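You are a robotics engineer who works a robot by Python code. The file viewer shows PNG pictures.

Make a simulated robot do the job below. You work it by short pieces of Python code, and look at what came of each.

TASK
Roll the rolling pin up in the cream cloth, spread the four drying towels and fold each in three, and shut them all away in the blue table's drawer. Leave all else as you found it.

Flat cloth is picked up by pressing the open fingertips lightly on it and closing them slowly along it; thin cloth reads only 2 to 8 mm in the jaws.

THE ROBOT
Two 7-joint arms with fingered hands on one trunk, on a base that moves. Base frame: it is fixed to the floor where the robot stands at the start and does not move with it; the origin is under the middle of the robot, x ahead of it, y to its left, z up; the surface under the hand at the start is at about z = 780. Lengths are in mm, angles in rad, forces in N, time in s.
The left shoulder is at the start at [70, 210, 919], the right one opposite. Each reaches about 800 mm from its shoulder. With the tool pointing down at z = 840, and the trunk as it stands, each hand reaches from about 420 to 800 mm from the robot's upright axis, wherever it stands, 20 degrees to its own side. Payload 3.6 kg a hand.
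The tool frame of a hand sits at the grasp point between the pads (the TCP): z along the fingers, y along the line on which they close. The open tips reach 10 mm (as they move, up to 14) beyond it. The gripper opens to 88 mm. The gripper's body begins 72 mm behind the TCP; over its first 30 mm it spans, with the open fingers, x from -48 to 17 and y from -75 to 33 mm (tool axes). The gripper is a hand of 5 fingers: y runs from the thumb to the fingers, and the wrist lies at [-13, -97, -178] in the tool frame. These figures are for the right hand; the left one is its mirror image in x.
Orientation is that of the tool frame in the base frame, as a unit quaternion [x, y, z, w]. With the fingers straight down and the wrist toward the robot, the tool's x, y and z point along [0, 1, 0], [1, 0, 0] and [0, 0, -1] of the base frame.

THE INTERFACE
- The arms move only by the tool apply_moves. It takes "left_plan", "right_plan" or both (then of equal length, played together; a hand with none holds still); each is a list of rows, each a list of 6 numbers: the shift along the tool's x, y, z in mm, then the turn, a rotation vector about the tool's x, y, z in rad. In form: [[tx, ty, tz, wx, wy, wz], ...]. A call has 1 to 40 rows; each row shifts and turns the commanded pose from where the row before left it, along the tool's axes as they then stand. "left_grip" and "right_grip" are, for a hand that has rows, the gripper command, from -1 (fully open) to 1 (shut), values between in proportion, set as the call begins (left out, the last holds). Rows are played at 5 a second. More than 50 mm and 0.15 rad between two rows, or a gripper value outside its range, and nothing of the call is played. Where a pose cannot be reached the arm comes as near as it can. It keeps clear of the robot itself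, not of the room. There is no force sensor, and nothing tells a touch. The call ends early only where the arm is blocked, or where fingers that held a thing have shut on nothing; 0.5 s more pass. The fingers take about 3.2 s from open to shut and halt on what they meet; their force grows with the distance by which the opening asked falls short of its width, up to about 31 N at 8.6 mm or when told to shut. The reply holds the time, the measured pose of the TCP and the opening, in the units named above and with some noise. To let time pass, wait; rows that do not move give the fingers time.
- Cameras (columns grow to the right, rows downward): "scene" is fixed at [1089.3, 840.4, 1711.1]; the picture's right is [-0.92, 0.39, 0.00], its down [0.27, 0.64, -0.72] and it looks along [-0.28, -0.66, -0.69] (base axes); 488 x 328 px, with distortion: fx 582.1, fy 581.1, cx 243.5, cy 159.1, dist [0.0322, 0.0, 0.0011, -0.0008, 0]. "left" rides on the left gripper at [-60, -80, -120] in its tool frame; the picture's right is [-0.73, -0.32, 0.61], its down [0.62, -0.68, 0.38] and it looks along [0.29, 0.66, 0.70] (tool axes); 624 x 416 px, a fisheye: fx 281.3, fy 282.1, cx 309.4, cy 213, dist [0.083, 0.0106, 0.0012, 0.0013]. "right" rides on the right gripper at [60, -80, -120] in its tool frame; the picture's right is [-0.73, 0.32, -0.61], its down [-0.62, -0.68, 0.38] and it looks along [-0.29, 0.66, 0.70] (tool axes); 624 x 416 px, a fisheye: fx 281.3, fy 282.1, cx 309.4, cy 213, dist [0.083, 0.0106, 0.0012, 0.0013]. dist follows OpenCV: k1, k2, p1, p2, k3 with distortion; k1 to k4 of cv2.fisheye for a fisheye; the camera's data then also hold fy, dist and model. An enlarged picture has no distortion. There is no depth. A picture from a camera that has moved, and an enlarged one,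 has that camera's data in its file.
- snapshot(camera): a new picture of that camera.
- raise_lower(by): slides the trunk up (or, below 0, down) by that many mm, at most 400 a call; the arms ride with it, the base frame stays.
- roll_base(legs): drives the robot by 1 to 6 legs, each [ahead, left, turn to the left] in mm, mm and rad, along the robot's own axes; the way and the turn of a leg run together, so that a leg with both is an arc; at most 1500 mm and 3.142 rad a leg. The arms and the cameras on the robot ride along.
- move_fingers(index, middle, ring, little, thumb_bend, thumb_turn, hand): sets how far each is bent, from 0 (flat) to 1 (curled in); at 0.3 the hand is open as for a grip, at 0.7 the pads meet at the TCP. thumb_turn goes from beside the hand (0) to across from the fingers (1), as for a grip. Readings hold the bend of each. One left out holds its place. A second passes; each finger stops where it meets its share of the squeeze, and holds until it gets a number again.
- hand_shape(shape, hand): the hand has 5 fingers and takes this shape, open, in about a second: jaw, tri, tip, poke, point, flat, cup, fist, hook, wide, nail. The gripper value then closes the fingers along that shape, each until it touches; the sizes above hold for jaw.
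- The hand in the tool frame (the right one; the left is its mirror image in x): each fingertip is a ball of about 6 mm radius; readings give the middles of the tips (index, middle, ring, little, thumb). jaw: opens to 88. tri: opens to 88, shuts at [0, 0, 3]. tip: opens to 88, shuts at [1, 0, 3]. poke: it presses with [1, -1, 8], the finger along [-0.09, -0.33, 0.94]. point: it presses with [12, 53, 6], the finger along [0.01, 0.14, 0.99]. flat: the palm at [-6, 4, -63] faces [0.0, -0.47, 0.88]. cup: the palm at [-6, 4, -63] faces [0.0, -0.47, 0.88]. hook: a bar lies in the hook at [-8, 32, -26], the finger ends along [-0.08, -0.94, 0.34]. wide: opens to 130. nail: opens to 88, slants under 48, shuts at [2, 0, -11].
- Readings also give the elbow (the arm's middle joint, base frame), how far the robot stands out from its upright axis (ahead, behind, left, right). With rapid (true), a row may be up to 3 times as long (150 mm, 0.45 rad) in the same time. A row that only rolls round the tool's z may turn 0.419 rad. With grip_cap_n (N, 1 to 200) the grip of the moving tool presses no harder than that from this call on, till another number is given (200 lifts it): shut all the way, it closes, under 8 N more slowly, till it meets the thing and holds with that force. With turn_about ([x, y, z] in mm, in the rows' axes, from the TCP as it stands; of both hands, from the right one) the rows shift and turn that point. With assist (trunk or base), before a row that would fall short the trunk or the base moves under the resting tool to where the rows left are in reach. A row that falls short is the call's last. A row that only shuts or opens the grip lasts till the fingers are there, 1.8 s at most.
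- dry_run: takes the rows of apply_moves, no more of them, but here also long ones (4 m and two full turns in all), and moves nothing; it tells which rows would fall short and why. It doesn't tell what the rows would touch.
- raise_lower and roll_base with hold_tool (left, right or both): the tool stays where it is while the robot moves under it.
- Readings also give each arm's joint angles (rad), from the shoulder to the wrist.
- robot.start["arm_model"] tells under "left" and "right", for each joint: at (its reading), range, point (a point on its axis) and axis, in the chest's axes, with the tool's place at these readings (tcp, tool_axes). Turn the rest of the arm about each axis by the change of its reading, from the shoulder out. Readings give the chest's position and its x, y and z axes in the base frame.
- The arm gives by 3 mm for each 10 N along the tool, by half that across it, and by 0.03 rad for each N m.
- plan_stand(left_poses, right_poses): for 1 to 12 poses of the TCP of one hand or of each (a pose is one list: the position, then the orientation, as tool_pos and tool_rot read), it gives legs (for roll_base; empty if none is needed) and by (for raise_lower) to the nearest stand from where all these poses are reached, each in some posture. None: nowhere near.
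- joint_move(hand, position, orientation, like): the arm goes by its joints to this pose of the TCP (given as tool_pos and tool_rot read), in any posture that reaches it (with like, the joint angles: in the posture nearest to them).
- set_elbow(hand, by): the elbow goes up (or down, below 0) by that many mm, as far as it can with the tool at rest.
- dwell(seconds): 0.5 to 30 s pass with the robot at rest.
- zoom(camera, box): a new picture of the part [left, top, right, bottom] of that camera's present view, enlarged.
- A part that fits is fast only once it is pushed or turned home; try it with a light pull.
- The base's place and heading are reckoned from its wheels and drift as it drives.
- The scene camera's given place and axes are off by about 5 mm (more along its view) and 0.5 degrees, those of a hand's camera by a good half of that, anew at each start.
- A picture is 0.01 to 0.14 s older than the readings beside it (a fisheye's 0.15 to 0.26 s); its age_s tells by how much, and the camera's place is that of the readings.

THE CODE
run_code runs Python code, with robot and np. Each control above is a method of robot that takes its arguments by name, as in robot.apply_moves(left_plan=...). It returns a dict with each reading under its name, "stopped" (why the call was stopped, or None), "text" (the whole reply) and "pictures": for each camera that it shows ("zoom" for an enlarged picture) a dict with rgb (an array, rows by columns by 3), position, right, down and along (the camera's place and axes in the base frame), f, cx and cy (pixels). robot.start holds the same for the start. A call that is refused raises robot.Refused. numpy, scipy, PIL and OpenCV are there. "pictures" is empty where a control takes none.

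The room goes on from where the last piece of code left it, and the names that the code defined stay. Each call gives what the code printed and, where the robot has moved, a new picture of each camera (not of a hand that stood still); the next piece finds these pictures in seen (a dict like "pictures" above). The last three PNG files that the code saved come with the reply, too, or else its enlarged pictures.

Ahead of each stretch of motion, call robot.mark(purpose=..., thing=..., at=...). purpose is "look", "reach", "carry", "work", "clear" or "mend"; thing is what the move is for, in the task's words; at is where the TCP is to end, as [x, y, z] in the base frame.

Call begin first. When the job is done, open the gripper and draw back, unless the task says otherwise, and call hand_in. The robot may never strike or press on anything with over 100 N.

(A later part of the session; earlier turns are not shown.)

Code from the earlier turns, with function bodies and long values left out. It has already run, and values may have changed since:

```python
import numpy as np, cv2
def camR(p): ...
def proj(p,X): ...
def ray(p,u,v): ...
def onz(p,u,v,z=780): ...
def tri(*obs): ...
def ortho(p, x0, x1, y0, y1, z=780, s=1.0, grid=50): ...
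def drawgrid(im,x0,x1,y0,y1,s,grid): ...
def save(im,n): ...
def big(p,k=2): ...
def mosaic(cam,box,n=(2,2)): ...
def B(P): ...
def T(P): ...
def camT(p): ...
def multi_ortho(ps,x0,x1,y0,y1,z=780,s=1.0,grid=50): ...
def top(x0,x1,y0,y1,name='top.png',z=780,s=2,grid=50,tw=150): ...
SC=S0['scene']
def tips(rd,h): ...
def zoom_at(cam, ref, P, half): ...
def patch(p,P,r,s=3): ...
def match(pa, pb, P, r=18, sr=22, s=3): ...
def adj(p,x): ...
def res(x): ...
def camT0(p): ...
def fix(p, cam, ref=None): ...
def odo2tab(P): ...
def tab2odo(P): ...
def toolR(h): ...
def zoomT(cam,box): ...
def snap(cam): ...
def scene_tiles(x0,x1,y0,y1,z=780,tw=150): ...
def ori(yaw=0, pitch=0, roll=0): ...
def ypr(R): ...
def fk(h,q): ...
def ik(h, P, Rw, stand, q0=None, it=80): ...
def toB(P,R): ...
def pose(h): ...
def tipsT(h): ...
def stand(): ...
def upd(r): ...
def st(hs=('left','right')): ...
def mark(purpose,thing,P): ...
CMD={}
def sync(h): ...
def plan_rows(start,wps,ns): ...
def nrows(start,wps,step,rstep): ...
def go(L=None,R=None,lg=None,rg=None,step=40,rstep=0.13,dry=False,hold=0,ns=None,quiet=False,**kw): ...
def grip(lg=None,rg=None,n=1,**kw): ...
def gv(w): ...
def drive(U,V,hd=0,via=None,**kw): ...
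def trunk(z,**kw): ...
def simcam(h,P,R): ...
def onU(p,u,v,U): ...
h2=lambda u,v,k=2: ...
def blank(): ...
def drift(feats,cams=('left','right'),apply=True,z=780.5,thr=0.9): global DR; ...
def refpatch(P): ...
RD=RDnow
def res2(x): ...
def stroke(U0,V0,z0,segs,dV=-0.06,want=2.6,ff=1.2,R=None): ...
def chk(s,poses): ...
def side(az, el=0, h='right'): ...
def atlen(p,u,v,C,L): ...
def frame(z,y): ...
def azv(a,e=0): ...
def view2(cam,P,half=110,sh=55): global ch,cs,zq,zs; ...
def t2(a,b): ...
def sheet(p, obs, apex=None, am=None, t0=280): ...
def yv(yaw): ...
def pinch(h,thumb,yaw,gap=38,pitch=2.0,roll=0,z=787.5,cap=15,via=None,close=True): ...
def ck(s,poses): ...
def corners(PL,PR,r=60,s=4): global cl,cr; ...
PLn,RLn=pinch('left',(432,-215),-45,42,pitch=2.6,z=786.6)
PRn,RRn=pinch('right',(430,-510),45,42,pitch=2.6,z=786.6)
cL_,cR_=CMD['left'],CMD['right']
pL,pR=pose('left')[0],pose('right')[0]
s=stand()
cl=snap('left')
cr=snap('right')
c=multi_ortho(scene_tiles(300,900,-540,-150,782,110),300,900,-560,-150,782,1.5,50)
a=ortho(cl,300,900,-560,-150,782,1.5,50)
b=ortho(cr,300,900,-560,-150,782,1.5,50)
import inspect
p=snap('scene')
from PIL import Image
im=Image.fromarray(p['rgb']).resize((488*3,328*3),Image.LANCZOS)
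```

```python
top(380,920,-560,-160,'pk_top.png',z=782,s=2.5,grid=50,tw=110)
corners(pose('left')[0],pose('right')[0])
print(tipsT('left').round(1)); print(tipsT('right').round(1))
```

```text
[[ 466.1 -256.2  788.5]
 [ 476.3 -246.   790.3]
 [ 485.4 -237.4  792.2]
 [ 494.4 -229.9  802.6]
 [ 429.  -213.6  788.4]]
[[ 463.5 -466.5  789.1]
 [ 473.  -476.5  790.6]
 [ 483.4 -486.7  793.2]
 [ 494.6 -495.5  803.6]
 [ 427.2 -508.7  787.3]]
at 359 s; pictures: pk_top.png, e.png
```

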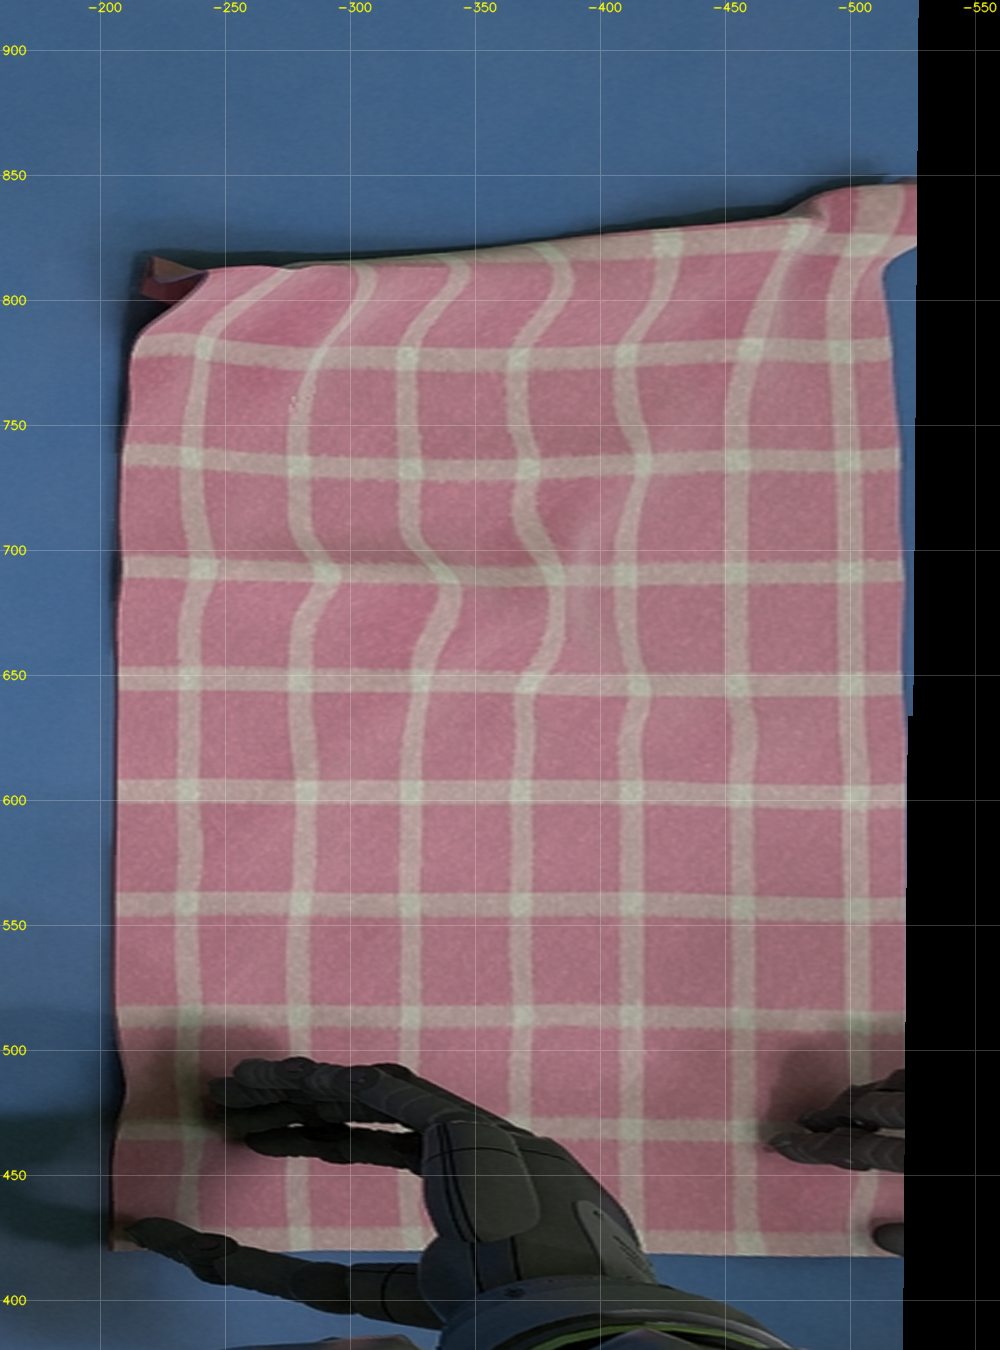

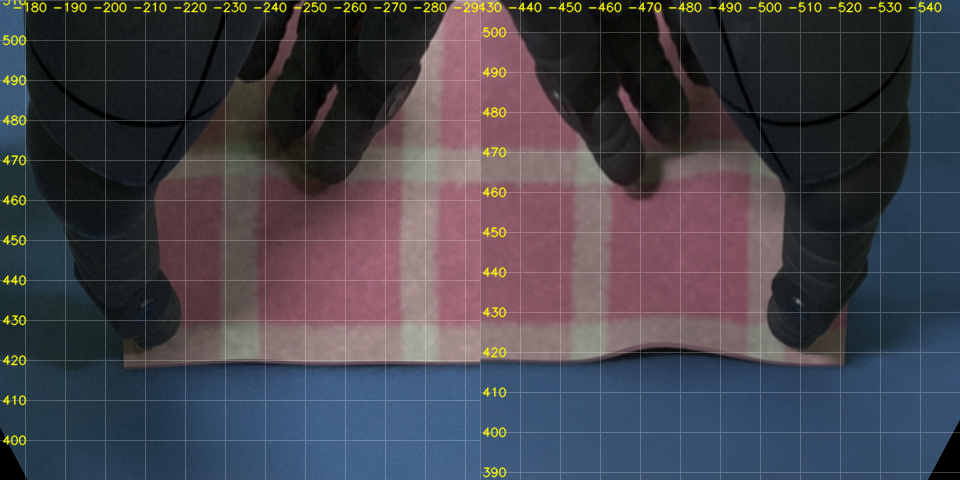

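```python
PL,RL=pose('left'); PR,RR=pose('right')
RL=ori(-45,2.2); RR=ori(45,2.2)
mark('reach','pink drying towel',[450,-246,787])
go(L=([PL[0],PL[1],787.3],RL),R=([PR[0],PR[1],787.3],RR),hold=1)
go(L=([PL[0]+2,PL[1]-11,787.3],RL),R=([PR[0]+2,PR[1]+11,787.3],RR),lg=1,rg=1,ns=[7],hold=2,grip_cap_n=200)
print(np.round(RD['left_fingertips'],1)); print(np.round(RD['right_fingertips'],1))
corners(pose('left')[0],pose('right')[0])
```

```text
left [ 449.6 -233.7  790.8] [-45.1   1.8  -0.1] err [-0.4  0.   3.5] gap 42.3
right [ 447.4 -489.1  790.8] [44.9  2.  -0.1] err [-0.7  0.7  3.5] gap 42.6
left [ 452.4 -244.8  788. ] [-45.2   2.2   0. ] err [ 0.3 -0.1  0.7] gap 0.7
right [ 450.3 -478.5  788.6] [45.   2.2 -0.2] err [0.2 0.3 1.3] gap 0.0
[[ -4.9  -5.3  -0.4]
 [  9.   -4.    1.1]
 [ 23.7  -0.5   0. ]
 [ 36.4   0.5 -10.5]
 [  1.7  -4.7  -1.5]]
[[  3.9  -7.5   0. ]
 [ -8.8  -4.2   1.1]
 [-23.2  -1.1   0.1]
 [-35.2   0.   -9.5]
 [ -2.4  -6.1  -1.8]]
at 362 s; pictures: scene, right, left, e.png
```

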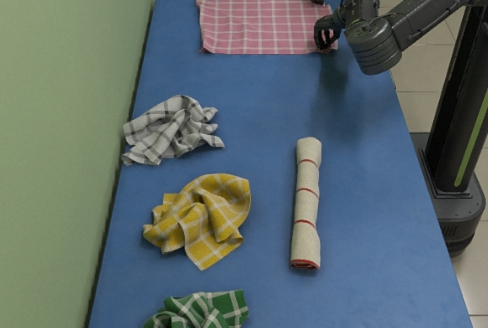

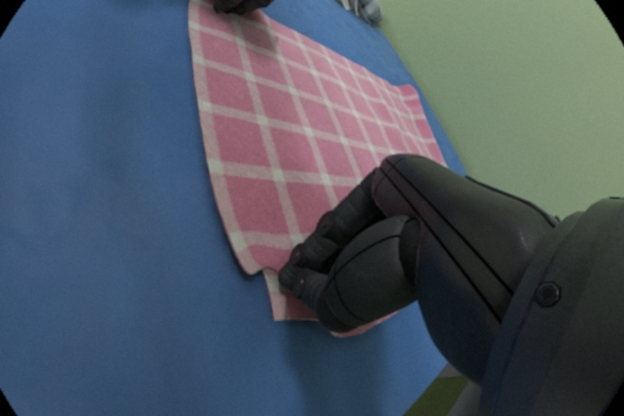

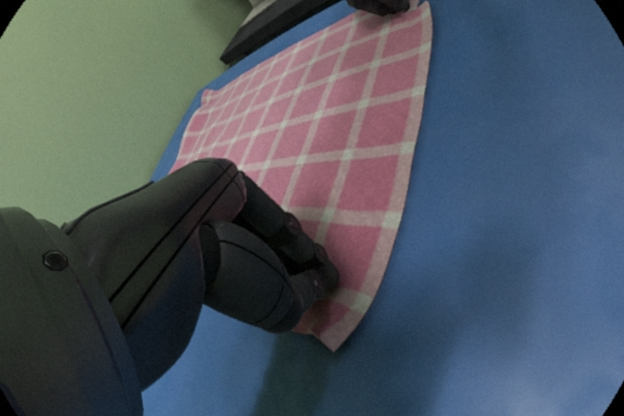

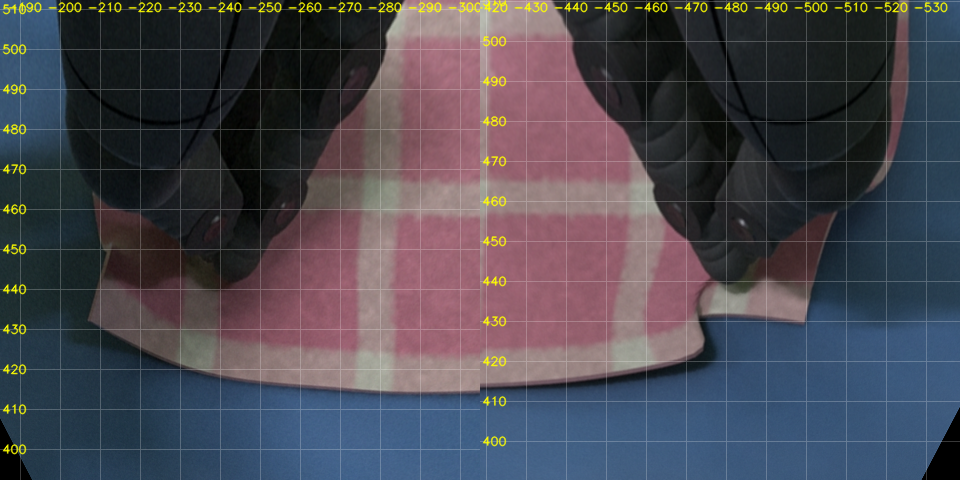

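```python
mark('work','pink drying towel',[452,-245,812])
go(L=([452,-245,812],RL),R=([450,-479,812],RR),step=15,grip_cap_n=18,lg=1,rg=1)
print(np.round(RD['left_fingertips'],1)); print(np.round(RD['right_fingertips'],1))
```

```text
STOPPED: stopped in row 1 (left hand): the held thing left the tool; the commanded pose is now the measured one
clock: 363.2
left_tool_pos: [315.4, -390.1, 789.1]
left_tool_rot: [0.983, 0.184, 0.005, 0.02]
left_finger_gap: 0.0
left_shape: jaw
left_bend: [0.73, 0.73, 0.72, 0.72, 0.66, 1.0]
left_fingertips: [[-4.9, -3.6, 1.0], [9.0, -3.1, 1.3], [23.7, -0.5, 0.0], [36.4, 0.5, -10.5], [2.4, -4.9, -0.7]]
left_joint angles: [1.236, 0.679, -1.841, 2.349, 0.414, -1.08, 1.157]
left_elbow: [425.0, -35.0, 1019.0]
right_tool_pos: [220.0, -602.5, 790.0]
right_tool_rot: [0.563, 0.826, 0.016, 0.012]
right_finger_gap: 0.0
right_shape: jaw
right_bend: [0.73, 0.73, 0.72, 0.72, 0.66, 1.0]
right_fingertips: [[4.5, -5.8, 0.
left [ 452.4 -245.   789.1] [-45.2   2.4   0.1] gap 0.0 q [ 1.24  0.68 -1.84  2.35  0.41 -1.08  1.16]
right [ 450.  -477.9  790. ] [45.   2.3 -0.1] gap 0.0 q [ 0.96  1.49 -1.57  2.4   0.81 -0.55  0.39]
stand [ 103.  -261.6   -0.  1110.4] t 363.2
Traceback (most recent call last):
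  File "code129", line 3, in <module>
    go(L=([452,-245,812],RL),R=([450,-479,812],RR),step=15,grip_cap_n=18,lg=1,rg=1)
    ~~^^^^^^^^^^^^^^^^^^^^^^^^^^^^^^^^^^^^^^^^^^^^^^^^^^^^^^^^^^^^^^^^^^^^^^^^^^^^^
RuntimeError: stopped
at 363 s; pictures: scene
```

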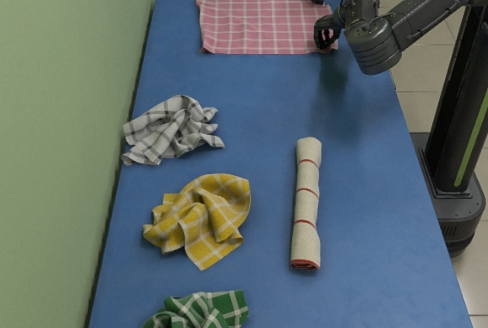

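```python
go(L=([452,-245,814],RL),R=([451,-479,814],RR),step=15)
print(np.round(RD['left_fingertips'],1)); print(np.round(RD['right_fingertips'],1))
```

```text
left [ 453.1 -245.1  812.7] [-45.1   2.3   0. ] err [ 1.1 -0.1 -1.3] gap 0.0
right [ 452.  -479.5  812.9] [45.   2.3  0.1] err [ 1.  -0.5 -1.1] gap 0.9
[[-6.1  3.   3.5]
 [10.3  3.1  3.3]
 [23.5  3.6  0.8]
 [34.9  4.2 -9.9]
 [ 1.  -8.6  2.1]]
[[  5.5   1.6   3.1]
 [ -8.8   1.3   3.3]
 [-22.6   2.3   0.2]
 [-35.6   3.6  -9.6]
 [ -0.7  -9.3   1.1]]
at 365 s; pictures: scene, right, left
```

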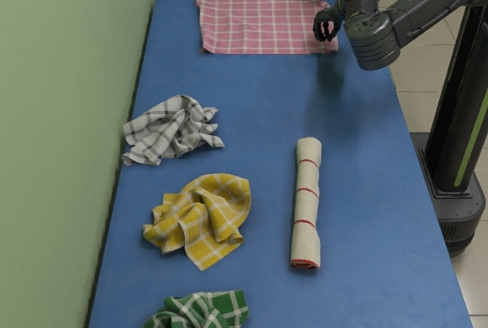

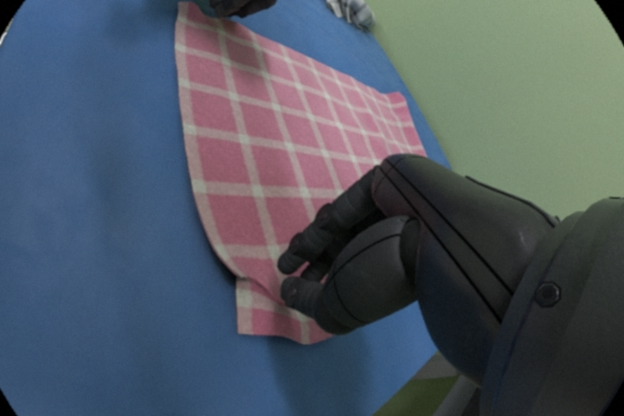

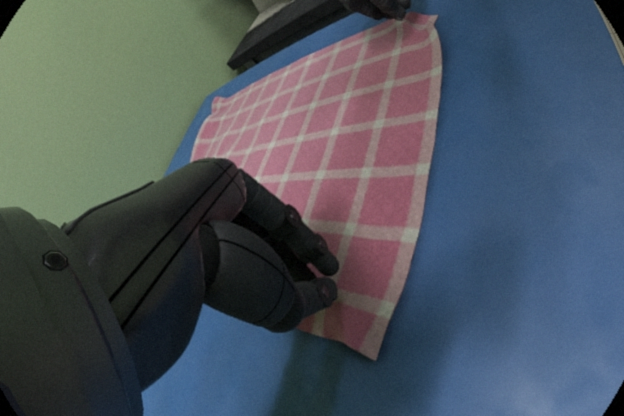

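```python
corners([445,-235,790],[445,-488,790])
s=stand()
for zc in (1110,1170,1230,1280):
    for yaw in (0,20,45):
        out=[]
        for U in (350,380,410,440):
            a=ik('left',[U,-240,790],ori(-yaw,2),(s[0],s[1],0,zc),q0=RD['left_joint angles'])
            b=ik('right',[U,-485,790],ori(yaw,2),(s[0],s[1],0,zc),q0=RD['right_joint angles'])
            out.append((U,round(a[1]),round(a[3],2),round(b[1]),round(b[3],2)))
        print(zc,yaw,out)
```

```text
1110 0 [(350, 11, np.float64(0.03), 79, np.float64(0.03)), (380, 1, np.float64(0.03), 64, np.float64(0.03)), (410, 0, np.float64(0.03), 45, np.float64(0.03)), (440, 0, np.float64(0.03), 25, np.float64(0.03))]
1110 20 [(350, 25, np.float64(0.03), 58, np.float64(0.03)), (380, 13, np.float64(0.03), 45, np.float64(0.03)), (410, 0, np.float64(0.03), 29, np.float64(0.03)), (440, 0, np.float64(0.04), 10, np.float64(0.03))]
1110 45 [(350, 33, np.float64(0.03), 30, np.float64(0.03)), (380, 16, np.float64(0.03), 17, np.float64(0.03)), (410, 0, np.float64(0.04), 1, np.float64(0.03)), (440, 0, np.float64(0.12), 0, np.float64(0.1))]
1170 0 [(350, 14, np.float64(0.03), 27, np.float64(0.03)), (380, 9, np.float64(0.03), 16, np.float64(0.03)), (410, 3, np.float64(0.03), 1, np.float64(0.03)), (440, 0, np.float64(0.03), 0, np.float64(0.09))]
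1170 20 [(350, 0, np.float64(0.09), 16, np.float64(0.03)), (380, 0, np.float64(0.13), 4, np.float64(0.03)), (410, 0, np.float64(0.03), 0, np.float64(0.07)), (440, 0, np.float64(0.03), 0, np.float64(0.14))]
1170 45 [(350, 0, np.float64(0.07), 0, np.float64(0.05)), (380, 0, np.float64(0.12), 0, np.float64(0.11)), (410, 0, np.float64(0.19), 0, np.float64(0.17)), (440, 0, np.float64(0.26), 0, np.float64(0.24))]
1230 0 [(350, 0, np.float64(0.3), 0, np.float64(0.14)), (380, 0, np.float64(0.29), 0, np.float64(0.17)), (410, 0, np.float64(0.27), 0, np.float64(0.22)), (440, 1, np.float64(0.03), 0, np.float64(0.28))]
1230 20 [(350, 0, np.float64(0.27), 0, np.float64(0.17)), (380, 0, np.float64(0.27), 0, np.float64(0.21)), (410, 0, np.float64(0.16), 0, np.float64(0.26)), (440, 0, np.float64(0.14), 0, np.float64(0.32))]
1230 45 [(350, 0, np.float64(0.26), 0, np.float64(0.24)), (380, 0, np.float64(0.31), 0, np.float64(0.29)), (410, 0, np.float64(0.36), 0, np.float64(0.35)), (440, 0, np.float64(0.43), 0, np.float64(0.42))]
1280 0 [(350, 0, np.float64(0.37), 0, np.float64(0.32)), (380, 0, np.float64(0.36), 0, np.float64(0.36)), (410, 0, np.float64(0.35), 0, np.float64(0.4)), (440, 0, np.float64(0.33), 0, np.float64(0.43))]
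1280 20 [(350, 0, np.float64(0.34), 0, np.float64(0.35)), (380, 0, np.float64(0.31), 0, np.float64(0.39)), (410, 0, np.float64(0.29), 0, np.float64(0.43)), (440, 0, np.float64(0.29), 0, np.float64(0.49))]
1280 45 [(350, 0, np.float64(0.43), 0, np.float64(0.42)), (380, 0, np.float64(0.48), 0, np.float64(0.46)), (410, 0, np.float64(0.53), 0, np.float64(0.52)), (440, 0, np.float64(0.6), 0, np.float64(0.58))]
at 365 s; pictures: e.png
```

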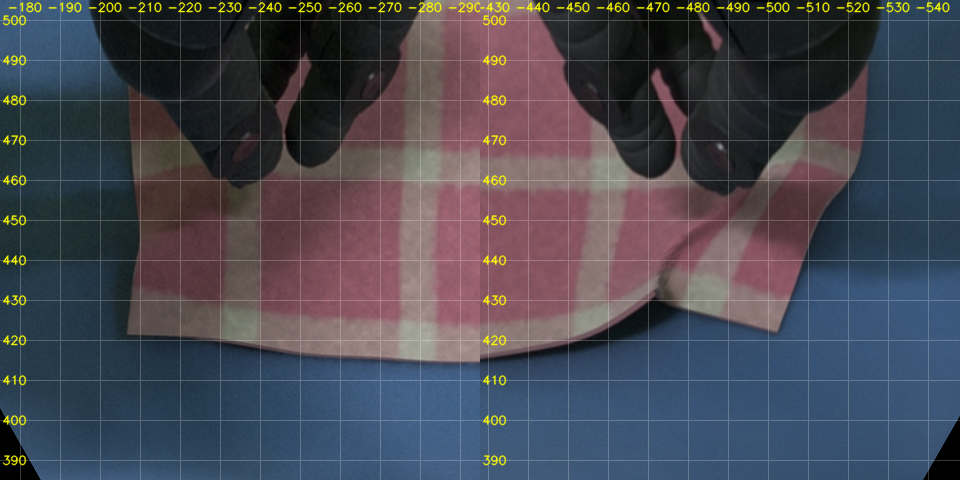

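```python
mark('mend','pink drying towel',[452,-245,814])
trunk(1225,hold_tool='both'); st()
PL,RL=pinch('left',(431,-217),-40,gap=42,pitch=7,z=806)
PR,RR=pinch('right',(434,-495),40,gap=42,pitch=7,z=806)
print(PL,PR)
go(L=(PL,RL),R=(PR,RR),lg=gv(42),rg=gv(42),ns=[4],hold=3,grip_cap_n=200)
print(np.round(RD['left_fingertips'],1)); print(np.round(RD['right_fingertips'],1))
print(tipsT('left').round(1)); print(tipsT('right').round(1))
corners([445,-235,790],[445,-488,790])
```

```text
left [ 453.  -245.   812.3] [-45.2   2.3   0. ] gap 0.0 q [ 1.04  0.64 -1.92  2.13  0.18 -0.93  1.19]
right [ 452.1 -479.1  812. ] [45.   2.3  0.1] gap 0.0 q [ 0.76  1.32 -1.61  2.16  0.45 -0.4   0.6 ]
stand [ 103.  -261.6   -0.  1225.6] t 367.6
[ 451.683 -234.355  806.   ] [ 454.683 -477.645  806.   ]
left [ 451.3 -233.6  806.5] [-39.9   6.7   0.1] err [-0.4  0.7  0.5] gap 40.2
right [ 454.6 -477.9  806.5] [39.9  6.9  0.2] err [-0.1 -0.3  0.5] gap 41.6
[[ -5.6  27.    3. ]
 [  9.5  26.8   3.2]
 [ 23.1  27.4  -0.3]
 [ 35.6  29.8 -11.1]
 [  0.  -27.9   2.3]]
[[  4.8  27.4   3.9]
 [-10.5  27.7   3.1]
 [-23.   26.3  -0.6]
 [-36.   29.1  -8.8]
 [ -0.5 -27.5   2.1]]
[[ 468.5 -255.4  806.7]
 [ 478.1 -243.7  806.5]
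 [ 487.  -233.4  810. ]
 [ 495.8 -224.5  821.1]
 [ 430.2 -216.   800.9]]
[[ 472.7 -456.5  805.9]
 [ 482.7 -468.1  806.7]
 [ 489.3 -478.9  810.2]
 [ 499.  -487.7  818.6]
 [ 434.1 -495.6  801.1]]
at 369 s; pictures: scene, right, left, e.png
```

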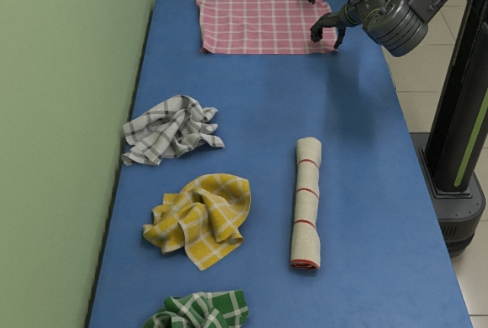

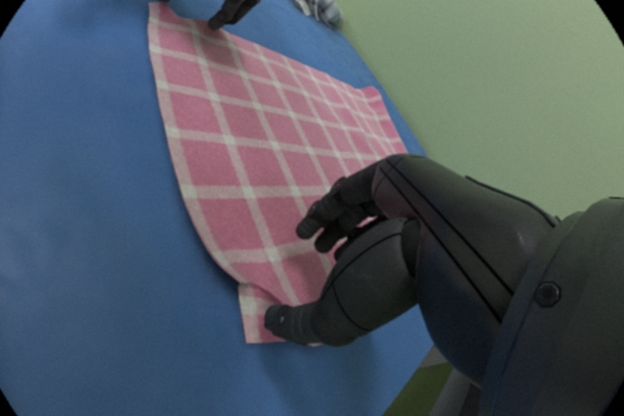

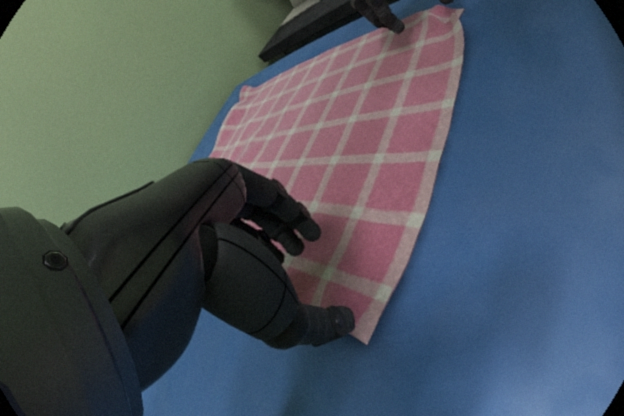

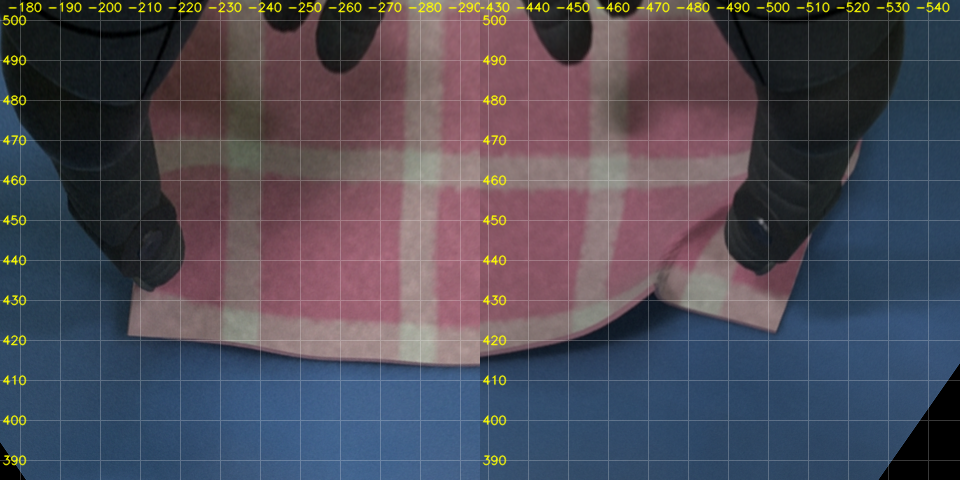

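```python
z=791.3
mark('work','pink drying towel',[377,-232,z])
a=np.r_[PL[:2],z]; b=np.r_[PR[:2],z]
go(L=[(a,RL),(a+[-20,2,0],RL),(a+[-76,2,0],RL)],R=[(b,RR),(b+[-22,-18,0],RR),(b+[-79,-19,0],RR)],ns=[2,2,4])
top(300,920,-560,-160,'pk_top2.png',z=782,s=2,grid=50,tw=110)
corners([375,-235,790],[375,-488,790])
```

```text
left [ 376.2 -232.7  793.8] [-40.    6.7   0.1] err [ 0.6 -0.3  2.5] gap 42.6
right [ 375.8 -496.9  794. ] [40.   6.7  0. ] err [ 0.1 -0.3  2.7] gap 43.7
at 371 s; pictures: scene, right, left, pk_top2.png, e.png
```

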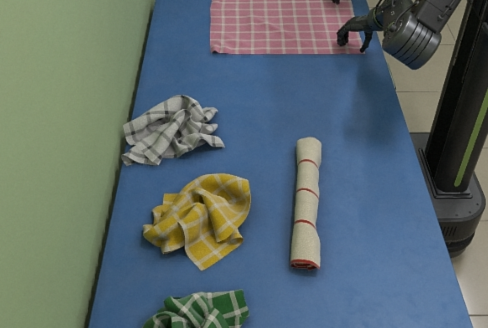

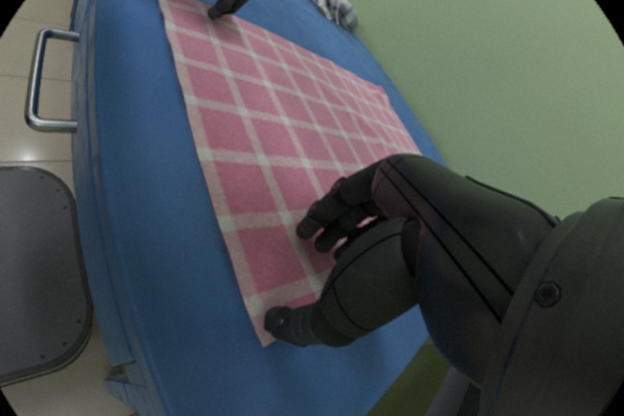

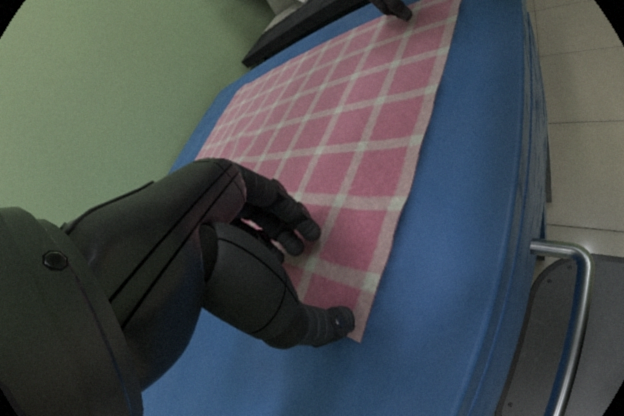

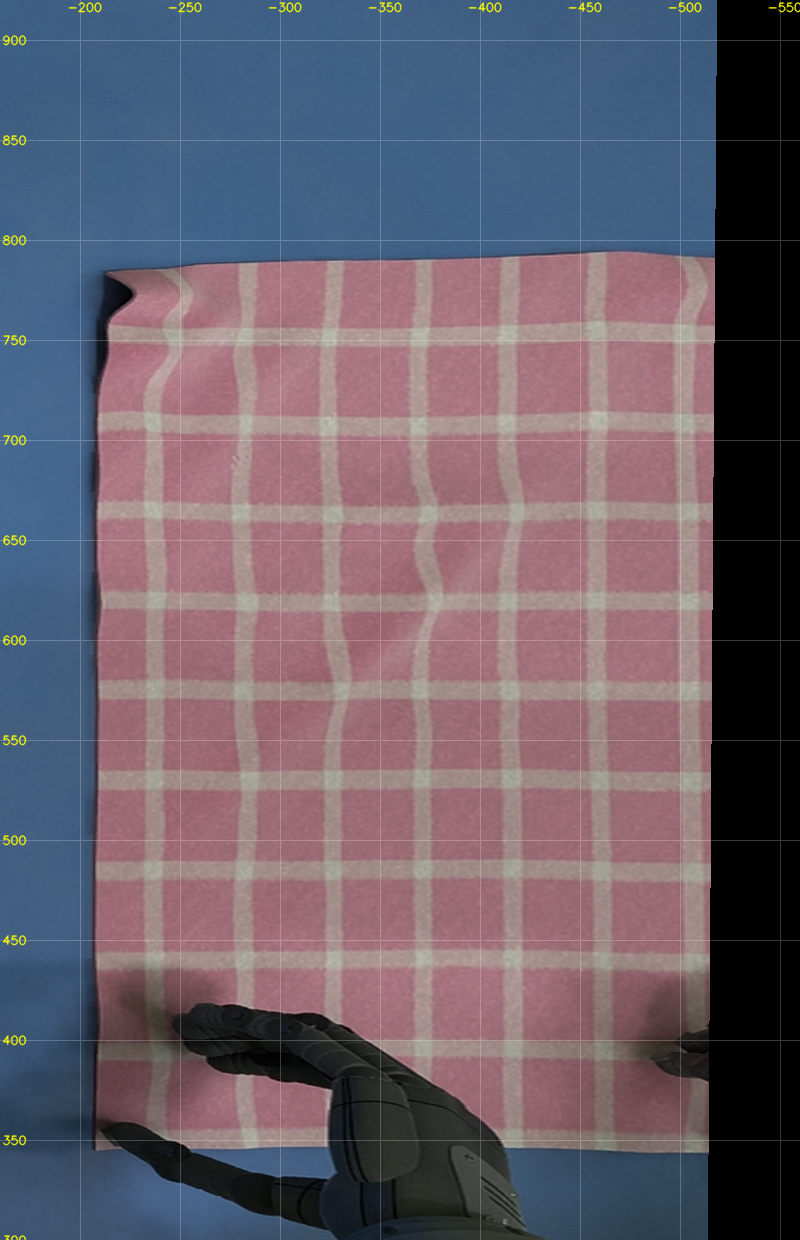

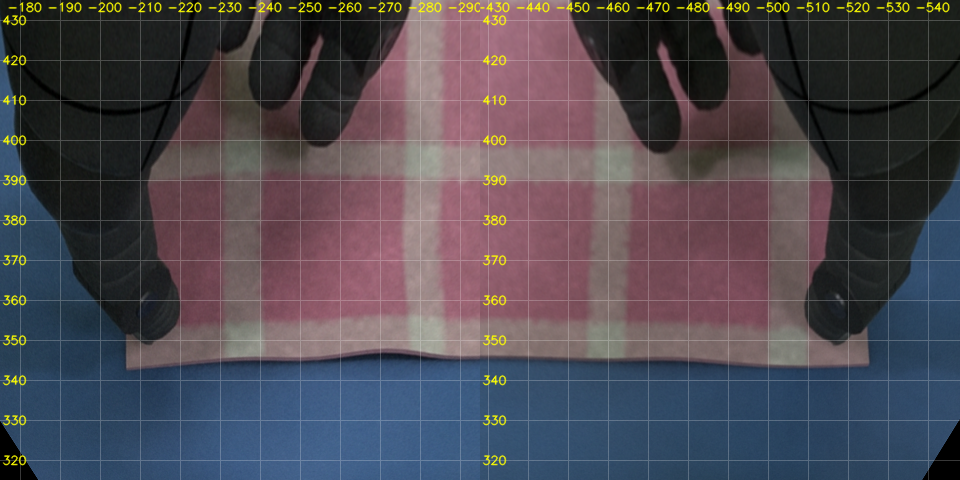

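```python
tl=tipsT('left')[4]; tr=tipsT('right')[4]; print(tl,tr)
PL,RL=pinch('left',tl[:2],-40,gap=42,pitch=2.3,z=787.2)
PR,RR=pinch('right',tr[:2],40,gap=42,pitch=2.3,z=795)
mark('reach','pink drying towel',PL)
go(L=(PL,RL),R=(PR,RR),ns=[2],hold=1)
print(tipsT('left').round(1))
grip(lg=1,n=8,grip_cap_n=200)
print(np.round(RD['left_fingertips'],1))
corners([375,-235,790],[375,-488,790])
```

```text
[ 355.233 -215.03   788.247] [ 355.383 -514.677  788.696]
left [ 376.2 -233.   790.9] [-40.    1.8  -0.1] err [ 0.3 -0.6  3.7] gap 42.6
right [ 375.8 -497.7  795. ] [40.   2.3 -0.3] err [-0.3 -0.4 -0. ] gap 42.8
[[ 393.3 -254.7  788.7]
 [ 402.9 -243.1  788.5]
 [ 412.  -233.   792. ]
 [ 421.6 -224.7  802.9]
 [ 355.  -215.   788.1]]
gaps 0.0 42.8
[[ -5.4  -3.8   0.8]
 [  8.2  -2.9   2.4]
 [ 22.7  -0.8   1.4]
 [ 36.5   0.1 -10.1]
 [  0.4   1.2   1.3]]
at 378 s; pictures: scene, right, left, e.png
```

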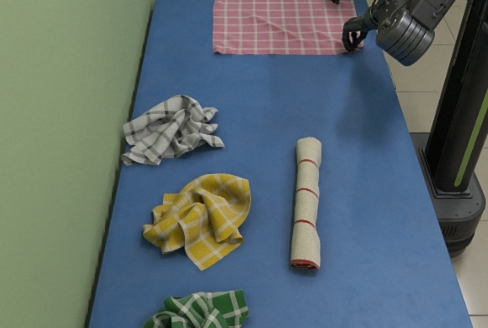

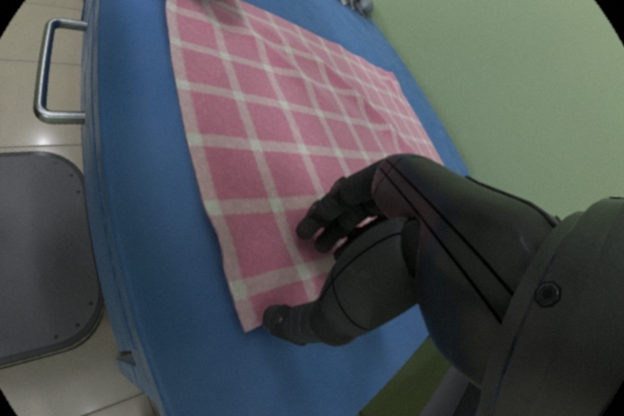

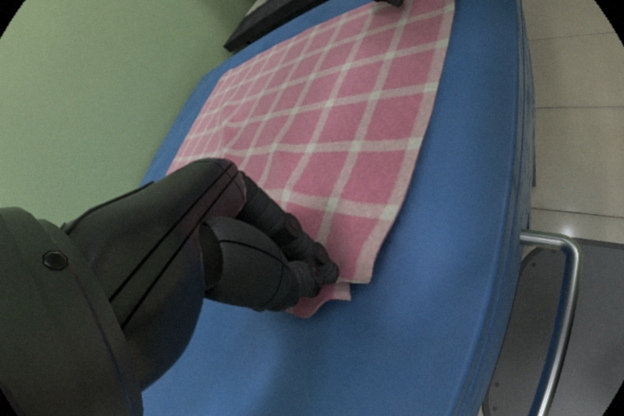

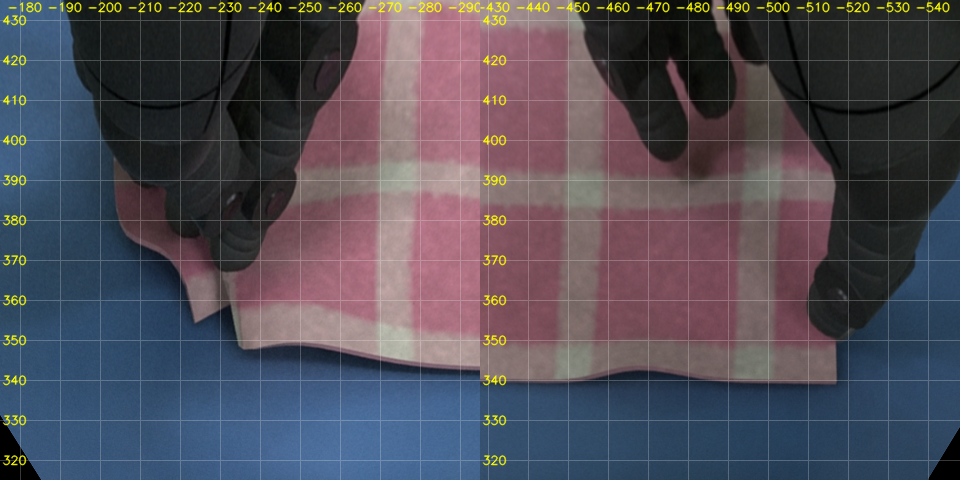

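```python
p=zoomT('left',[250,220,400,330]); save(p['rgb'],'z1.png')
ref=snap('right'); p=zoom_at('right',ref,pose('left')[0],70); save(p['rgb'],'z2.png')
p=zoom_at('scene',fix(SC,'scene'),pose('left')[0],60); save(p['rgb'],'z3.png')
print(RD['left_bend'])
```

```text
[0.72, 0.73, 0.72, 0.72, 0.72, 1.0]
at 381 s; pictures: z1.png, z2.png, z3.png
```

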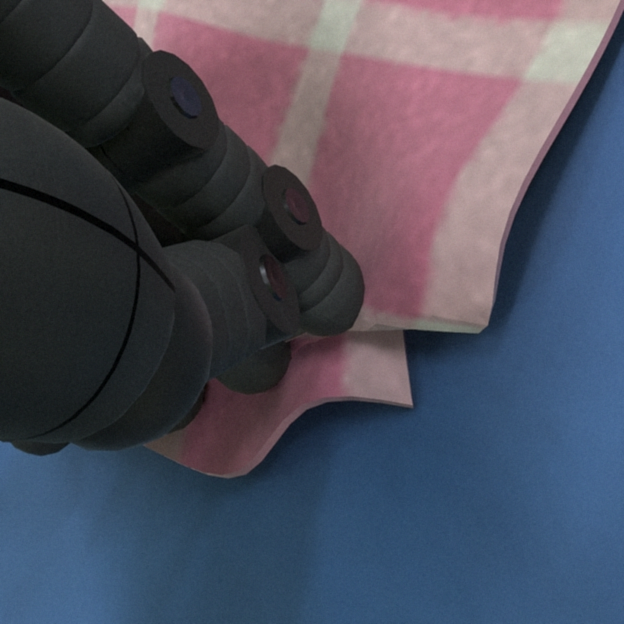

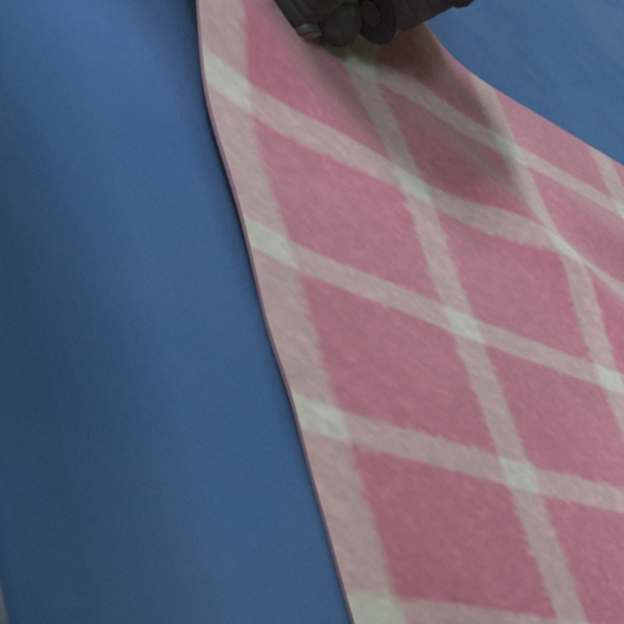

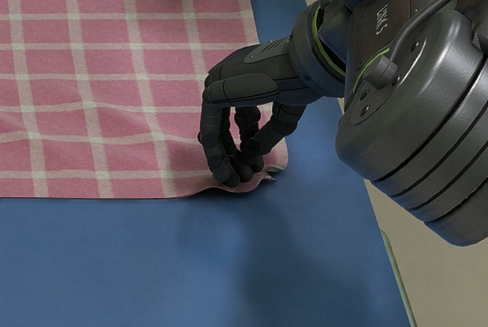

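```python
mark('mend','pink drying towel',PL)
go(L=(PL+[3,-2,0.8],ori(-40,3)),lg=gv(52),ns=[8],hold=2)
print(np.round(RD['left_fingertips'],1)); print(tipsT('left').round(1))
corners([375,-235,790],[375,-488,790])
```

```text
left [ 379.4 -235.9  791.2] [-39.9   2.6  -0. ] err [ 0.5 -1.5  3.2] gap 55.0
[[ -5.1  31.3   2.4]
 [  9.6  32.3   2.6]
 [ 22.3  32.9   0.2]
 [ 35.8  33.6  -9.6]
 [  0.5 -33.2   3.4]]
[[ 400.2 -259.9  790.2]
 [ 410.4 -249.3  790.1]
 [ 418.9 -239.9  792.5]
 [ 427.8 -229.7  802.3]
 [ 354.4 -214.3  786.3]]
at 383 s; pictures: scene, left, e.png
```

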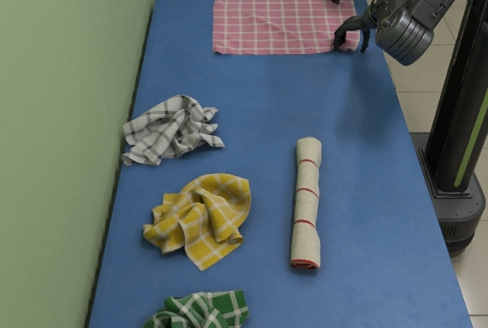

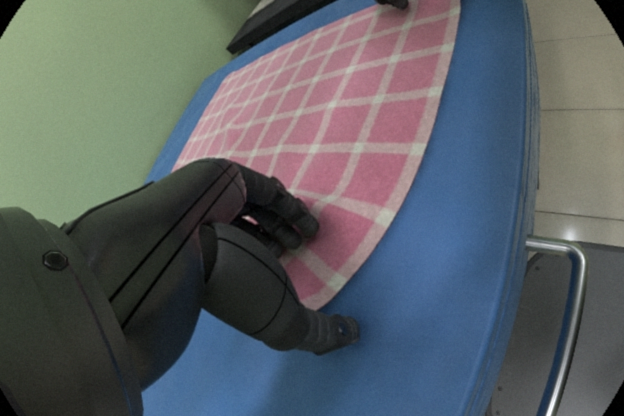

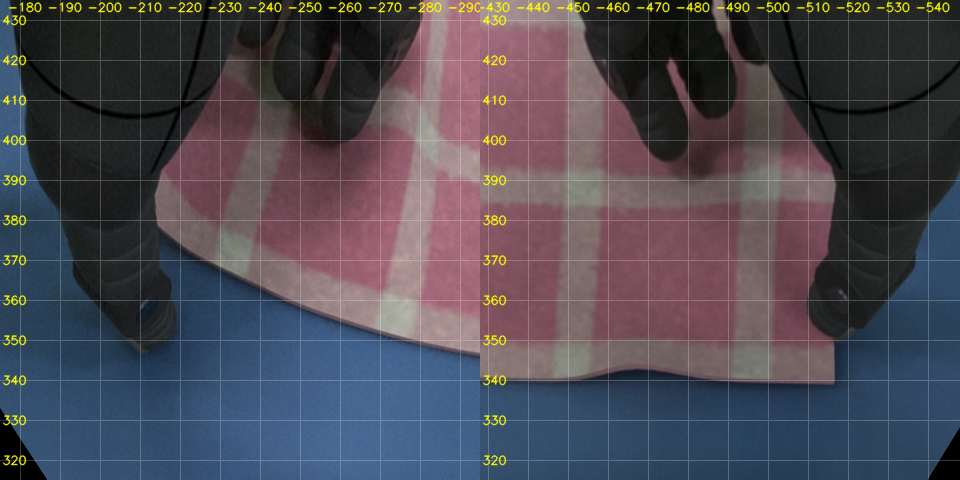

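```python
p=zoomT('left',[250,180,430,350]); save(p['rgb'],'z1.png')
ref=snap('right'); p=zoom_at('right',ref,np.array([400,-240,790]),90); save(p['rgb'],'z2.png')
p=zoom_at('scene',fix(SC,'scene'),np.array([400,-240,790]),80); save(p['rgb'],'z3.png')
```

```text
at 383 s; pictures: z1.png, z2.png, z3.png
```

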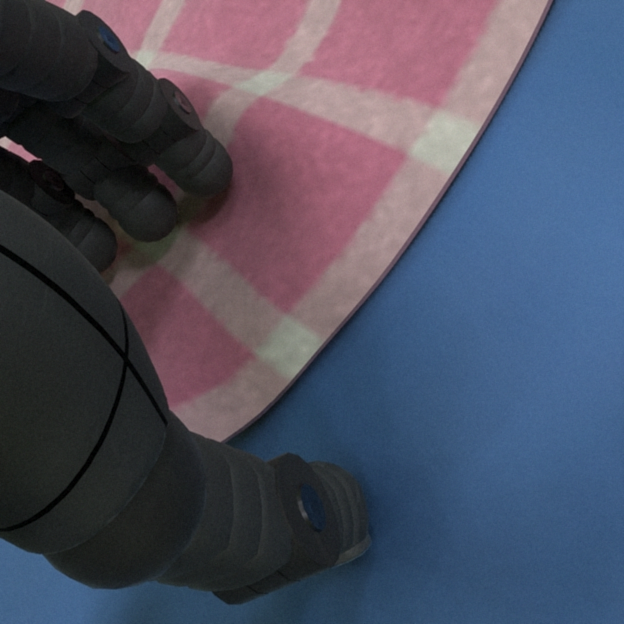

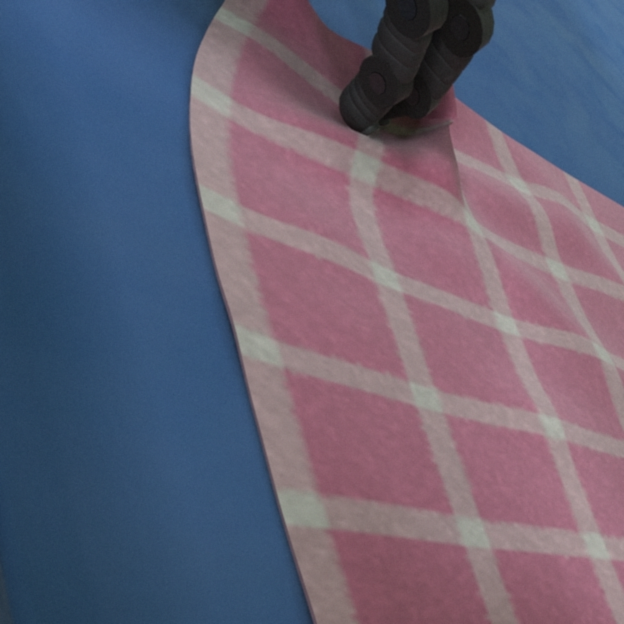

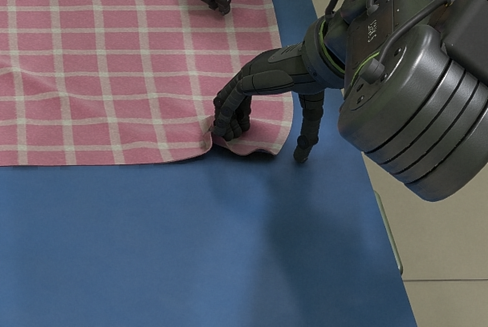

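```python
P0,R0l=CMD['left']; y=np.r_[yv(-40)[:2],0]; print(y)
go(L=(P0+y*17+[0,0,0.8],ori(-40,2.2)),lg=gv(16),ns=[7],hold=1)
print(np.round(RD['left_fingertips'],1)); print(tipsT('left').round(1))
p=zoomT('left',[250,180,430,350]); save(p['rgb'],'z1.png')
p=zoom_at('scene',fix(SC,'scene'),np.array([400,-240,790]),80); save(p['rgb'],'z3.png')
```

```text
[ 0.766 -0.643  0.   ]
left [ 392.  -245.8  790. ] [-40.    2.2  -0.1] err [ 0.1 -0.5  1.2] gap 4.1
[[ -5.2   1.2   3.6]
 [ 10.5   4.    2.6]
 [ 22.5  -0.2   1. ]
 [ 36.    0.5  -8.8]
 [  0.6 -11.1   1.7]]
[[ 389.7 -250.6  786.5]
 [ 401.9 -240.4  787.5]
 [ 406.3 -228.4  789. ]
 [ 415.3 -218.3  798.8]
 [ 383.9 -238.2  787.9]]
at 386 s; pictures: scene, left, z1.png, z3.png
```

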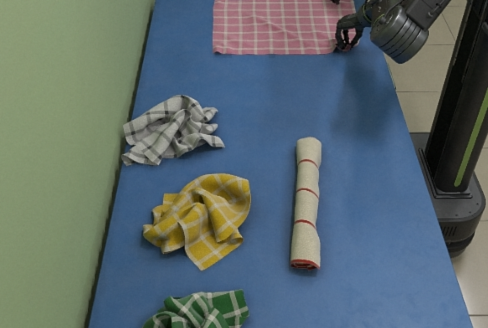

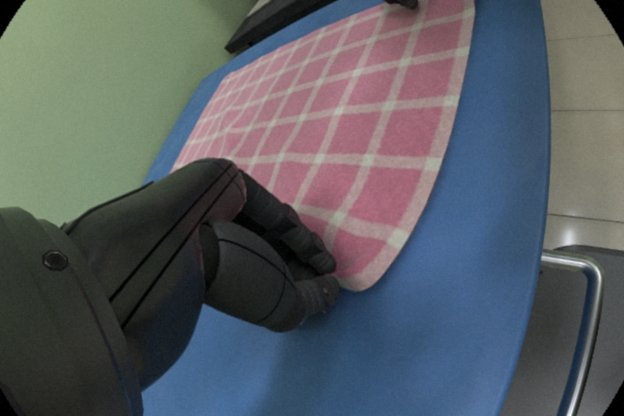

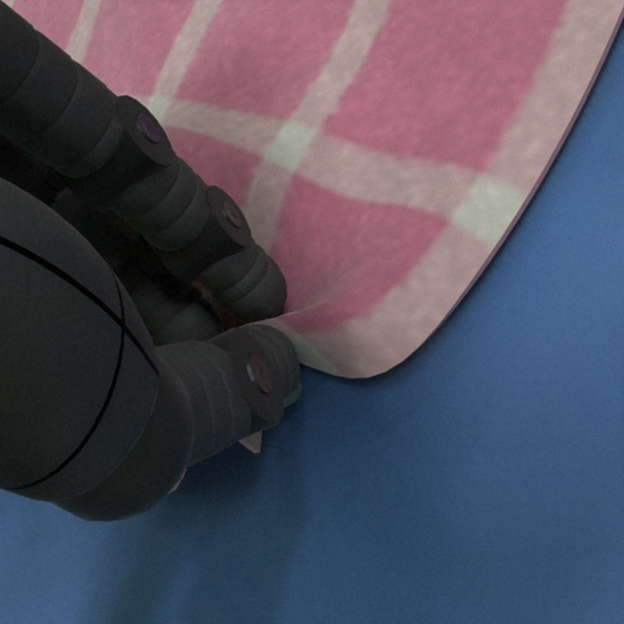

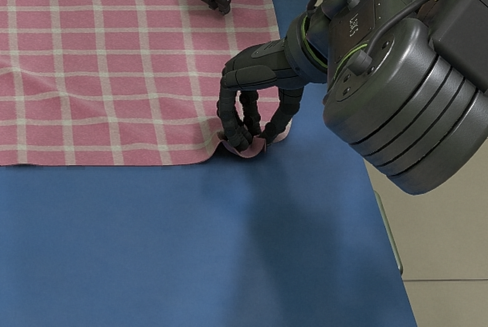

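```python
grip(lg=1,n=3,grip_cap_n=15)
print(np.round(RD['left_fingertips'],1))
mark('work','pink drying towel',[380,-238,803])
go(L=([380,-238,803],ori(-40,2.2)),ns=[2])
print(np.round(RD['left_fingertips'],1))
p=zoomT('left',[250,180,430,350]); save(p['rgb'],'z1.png')
p=zoom_at('scene',fix(SC,'scene'),np.array([400,-240,790]),80); save(p['rgb'],'z3.png')
corners([375,-235,790],[375,-488,790])
```

```text
gaps 0.0 42.8
[[-4.4  2.2  3.3]
 [ 9.5  1.7  2.8]
 [23.1 -1.4  0.1]
 [36.   0.5 -8.8]
 [ 0.3 -9.5  2.6]]
left [ 379.9 -238.2  803.5] [-39.9   2.2  -0.1] err [-0.1 -0.2  0.5] gap 0.0
[[-4.4  2.2  3.3]
 [ 9.5  1.7  2.8]
 [23.1 -1.4  0.1]
 [36.   0.5 -8.8]
 [ 0.3 -9.5  2.6]]
at 388 s; pictures: scene, left, z1.png, z3.png, e.png
```

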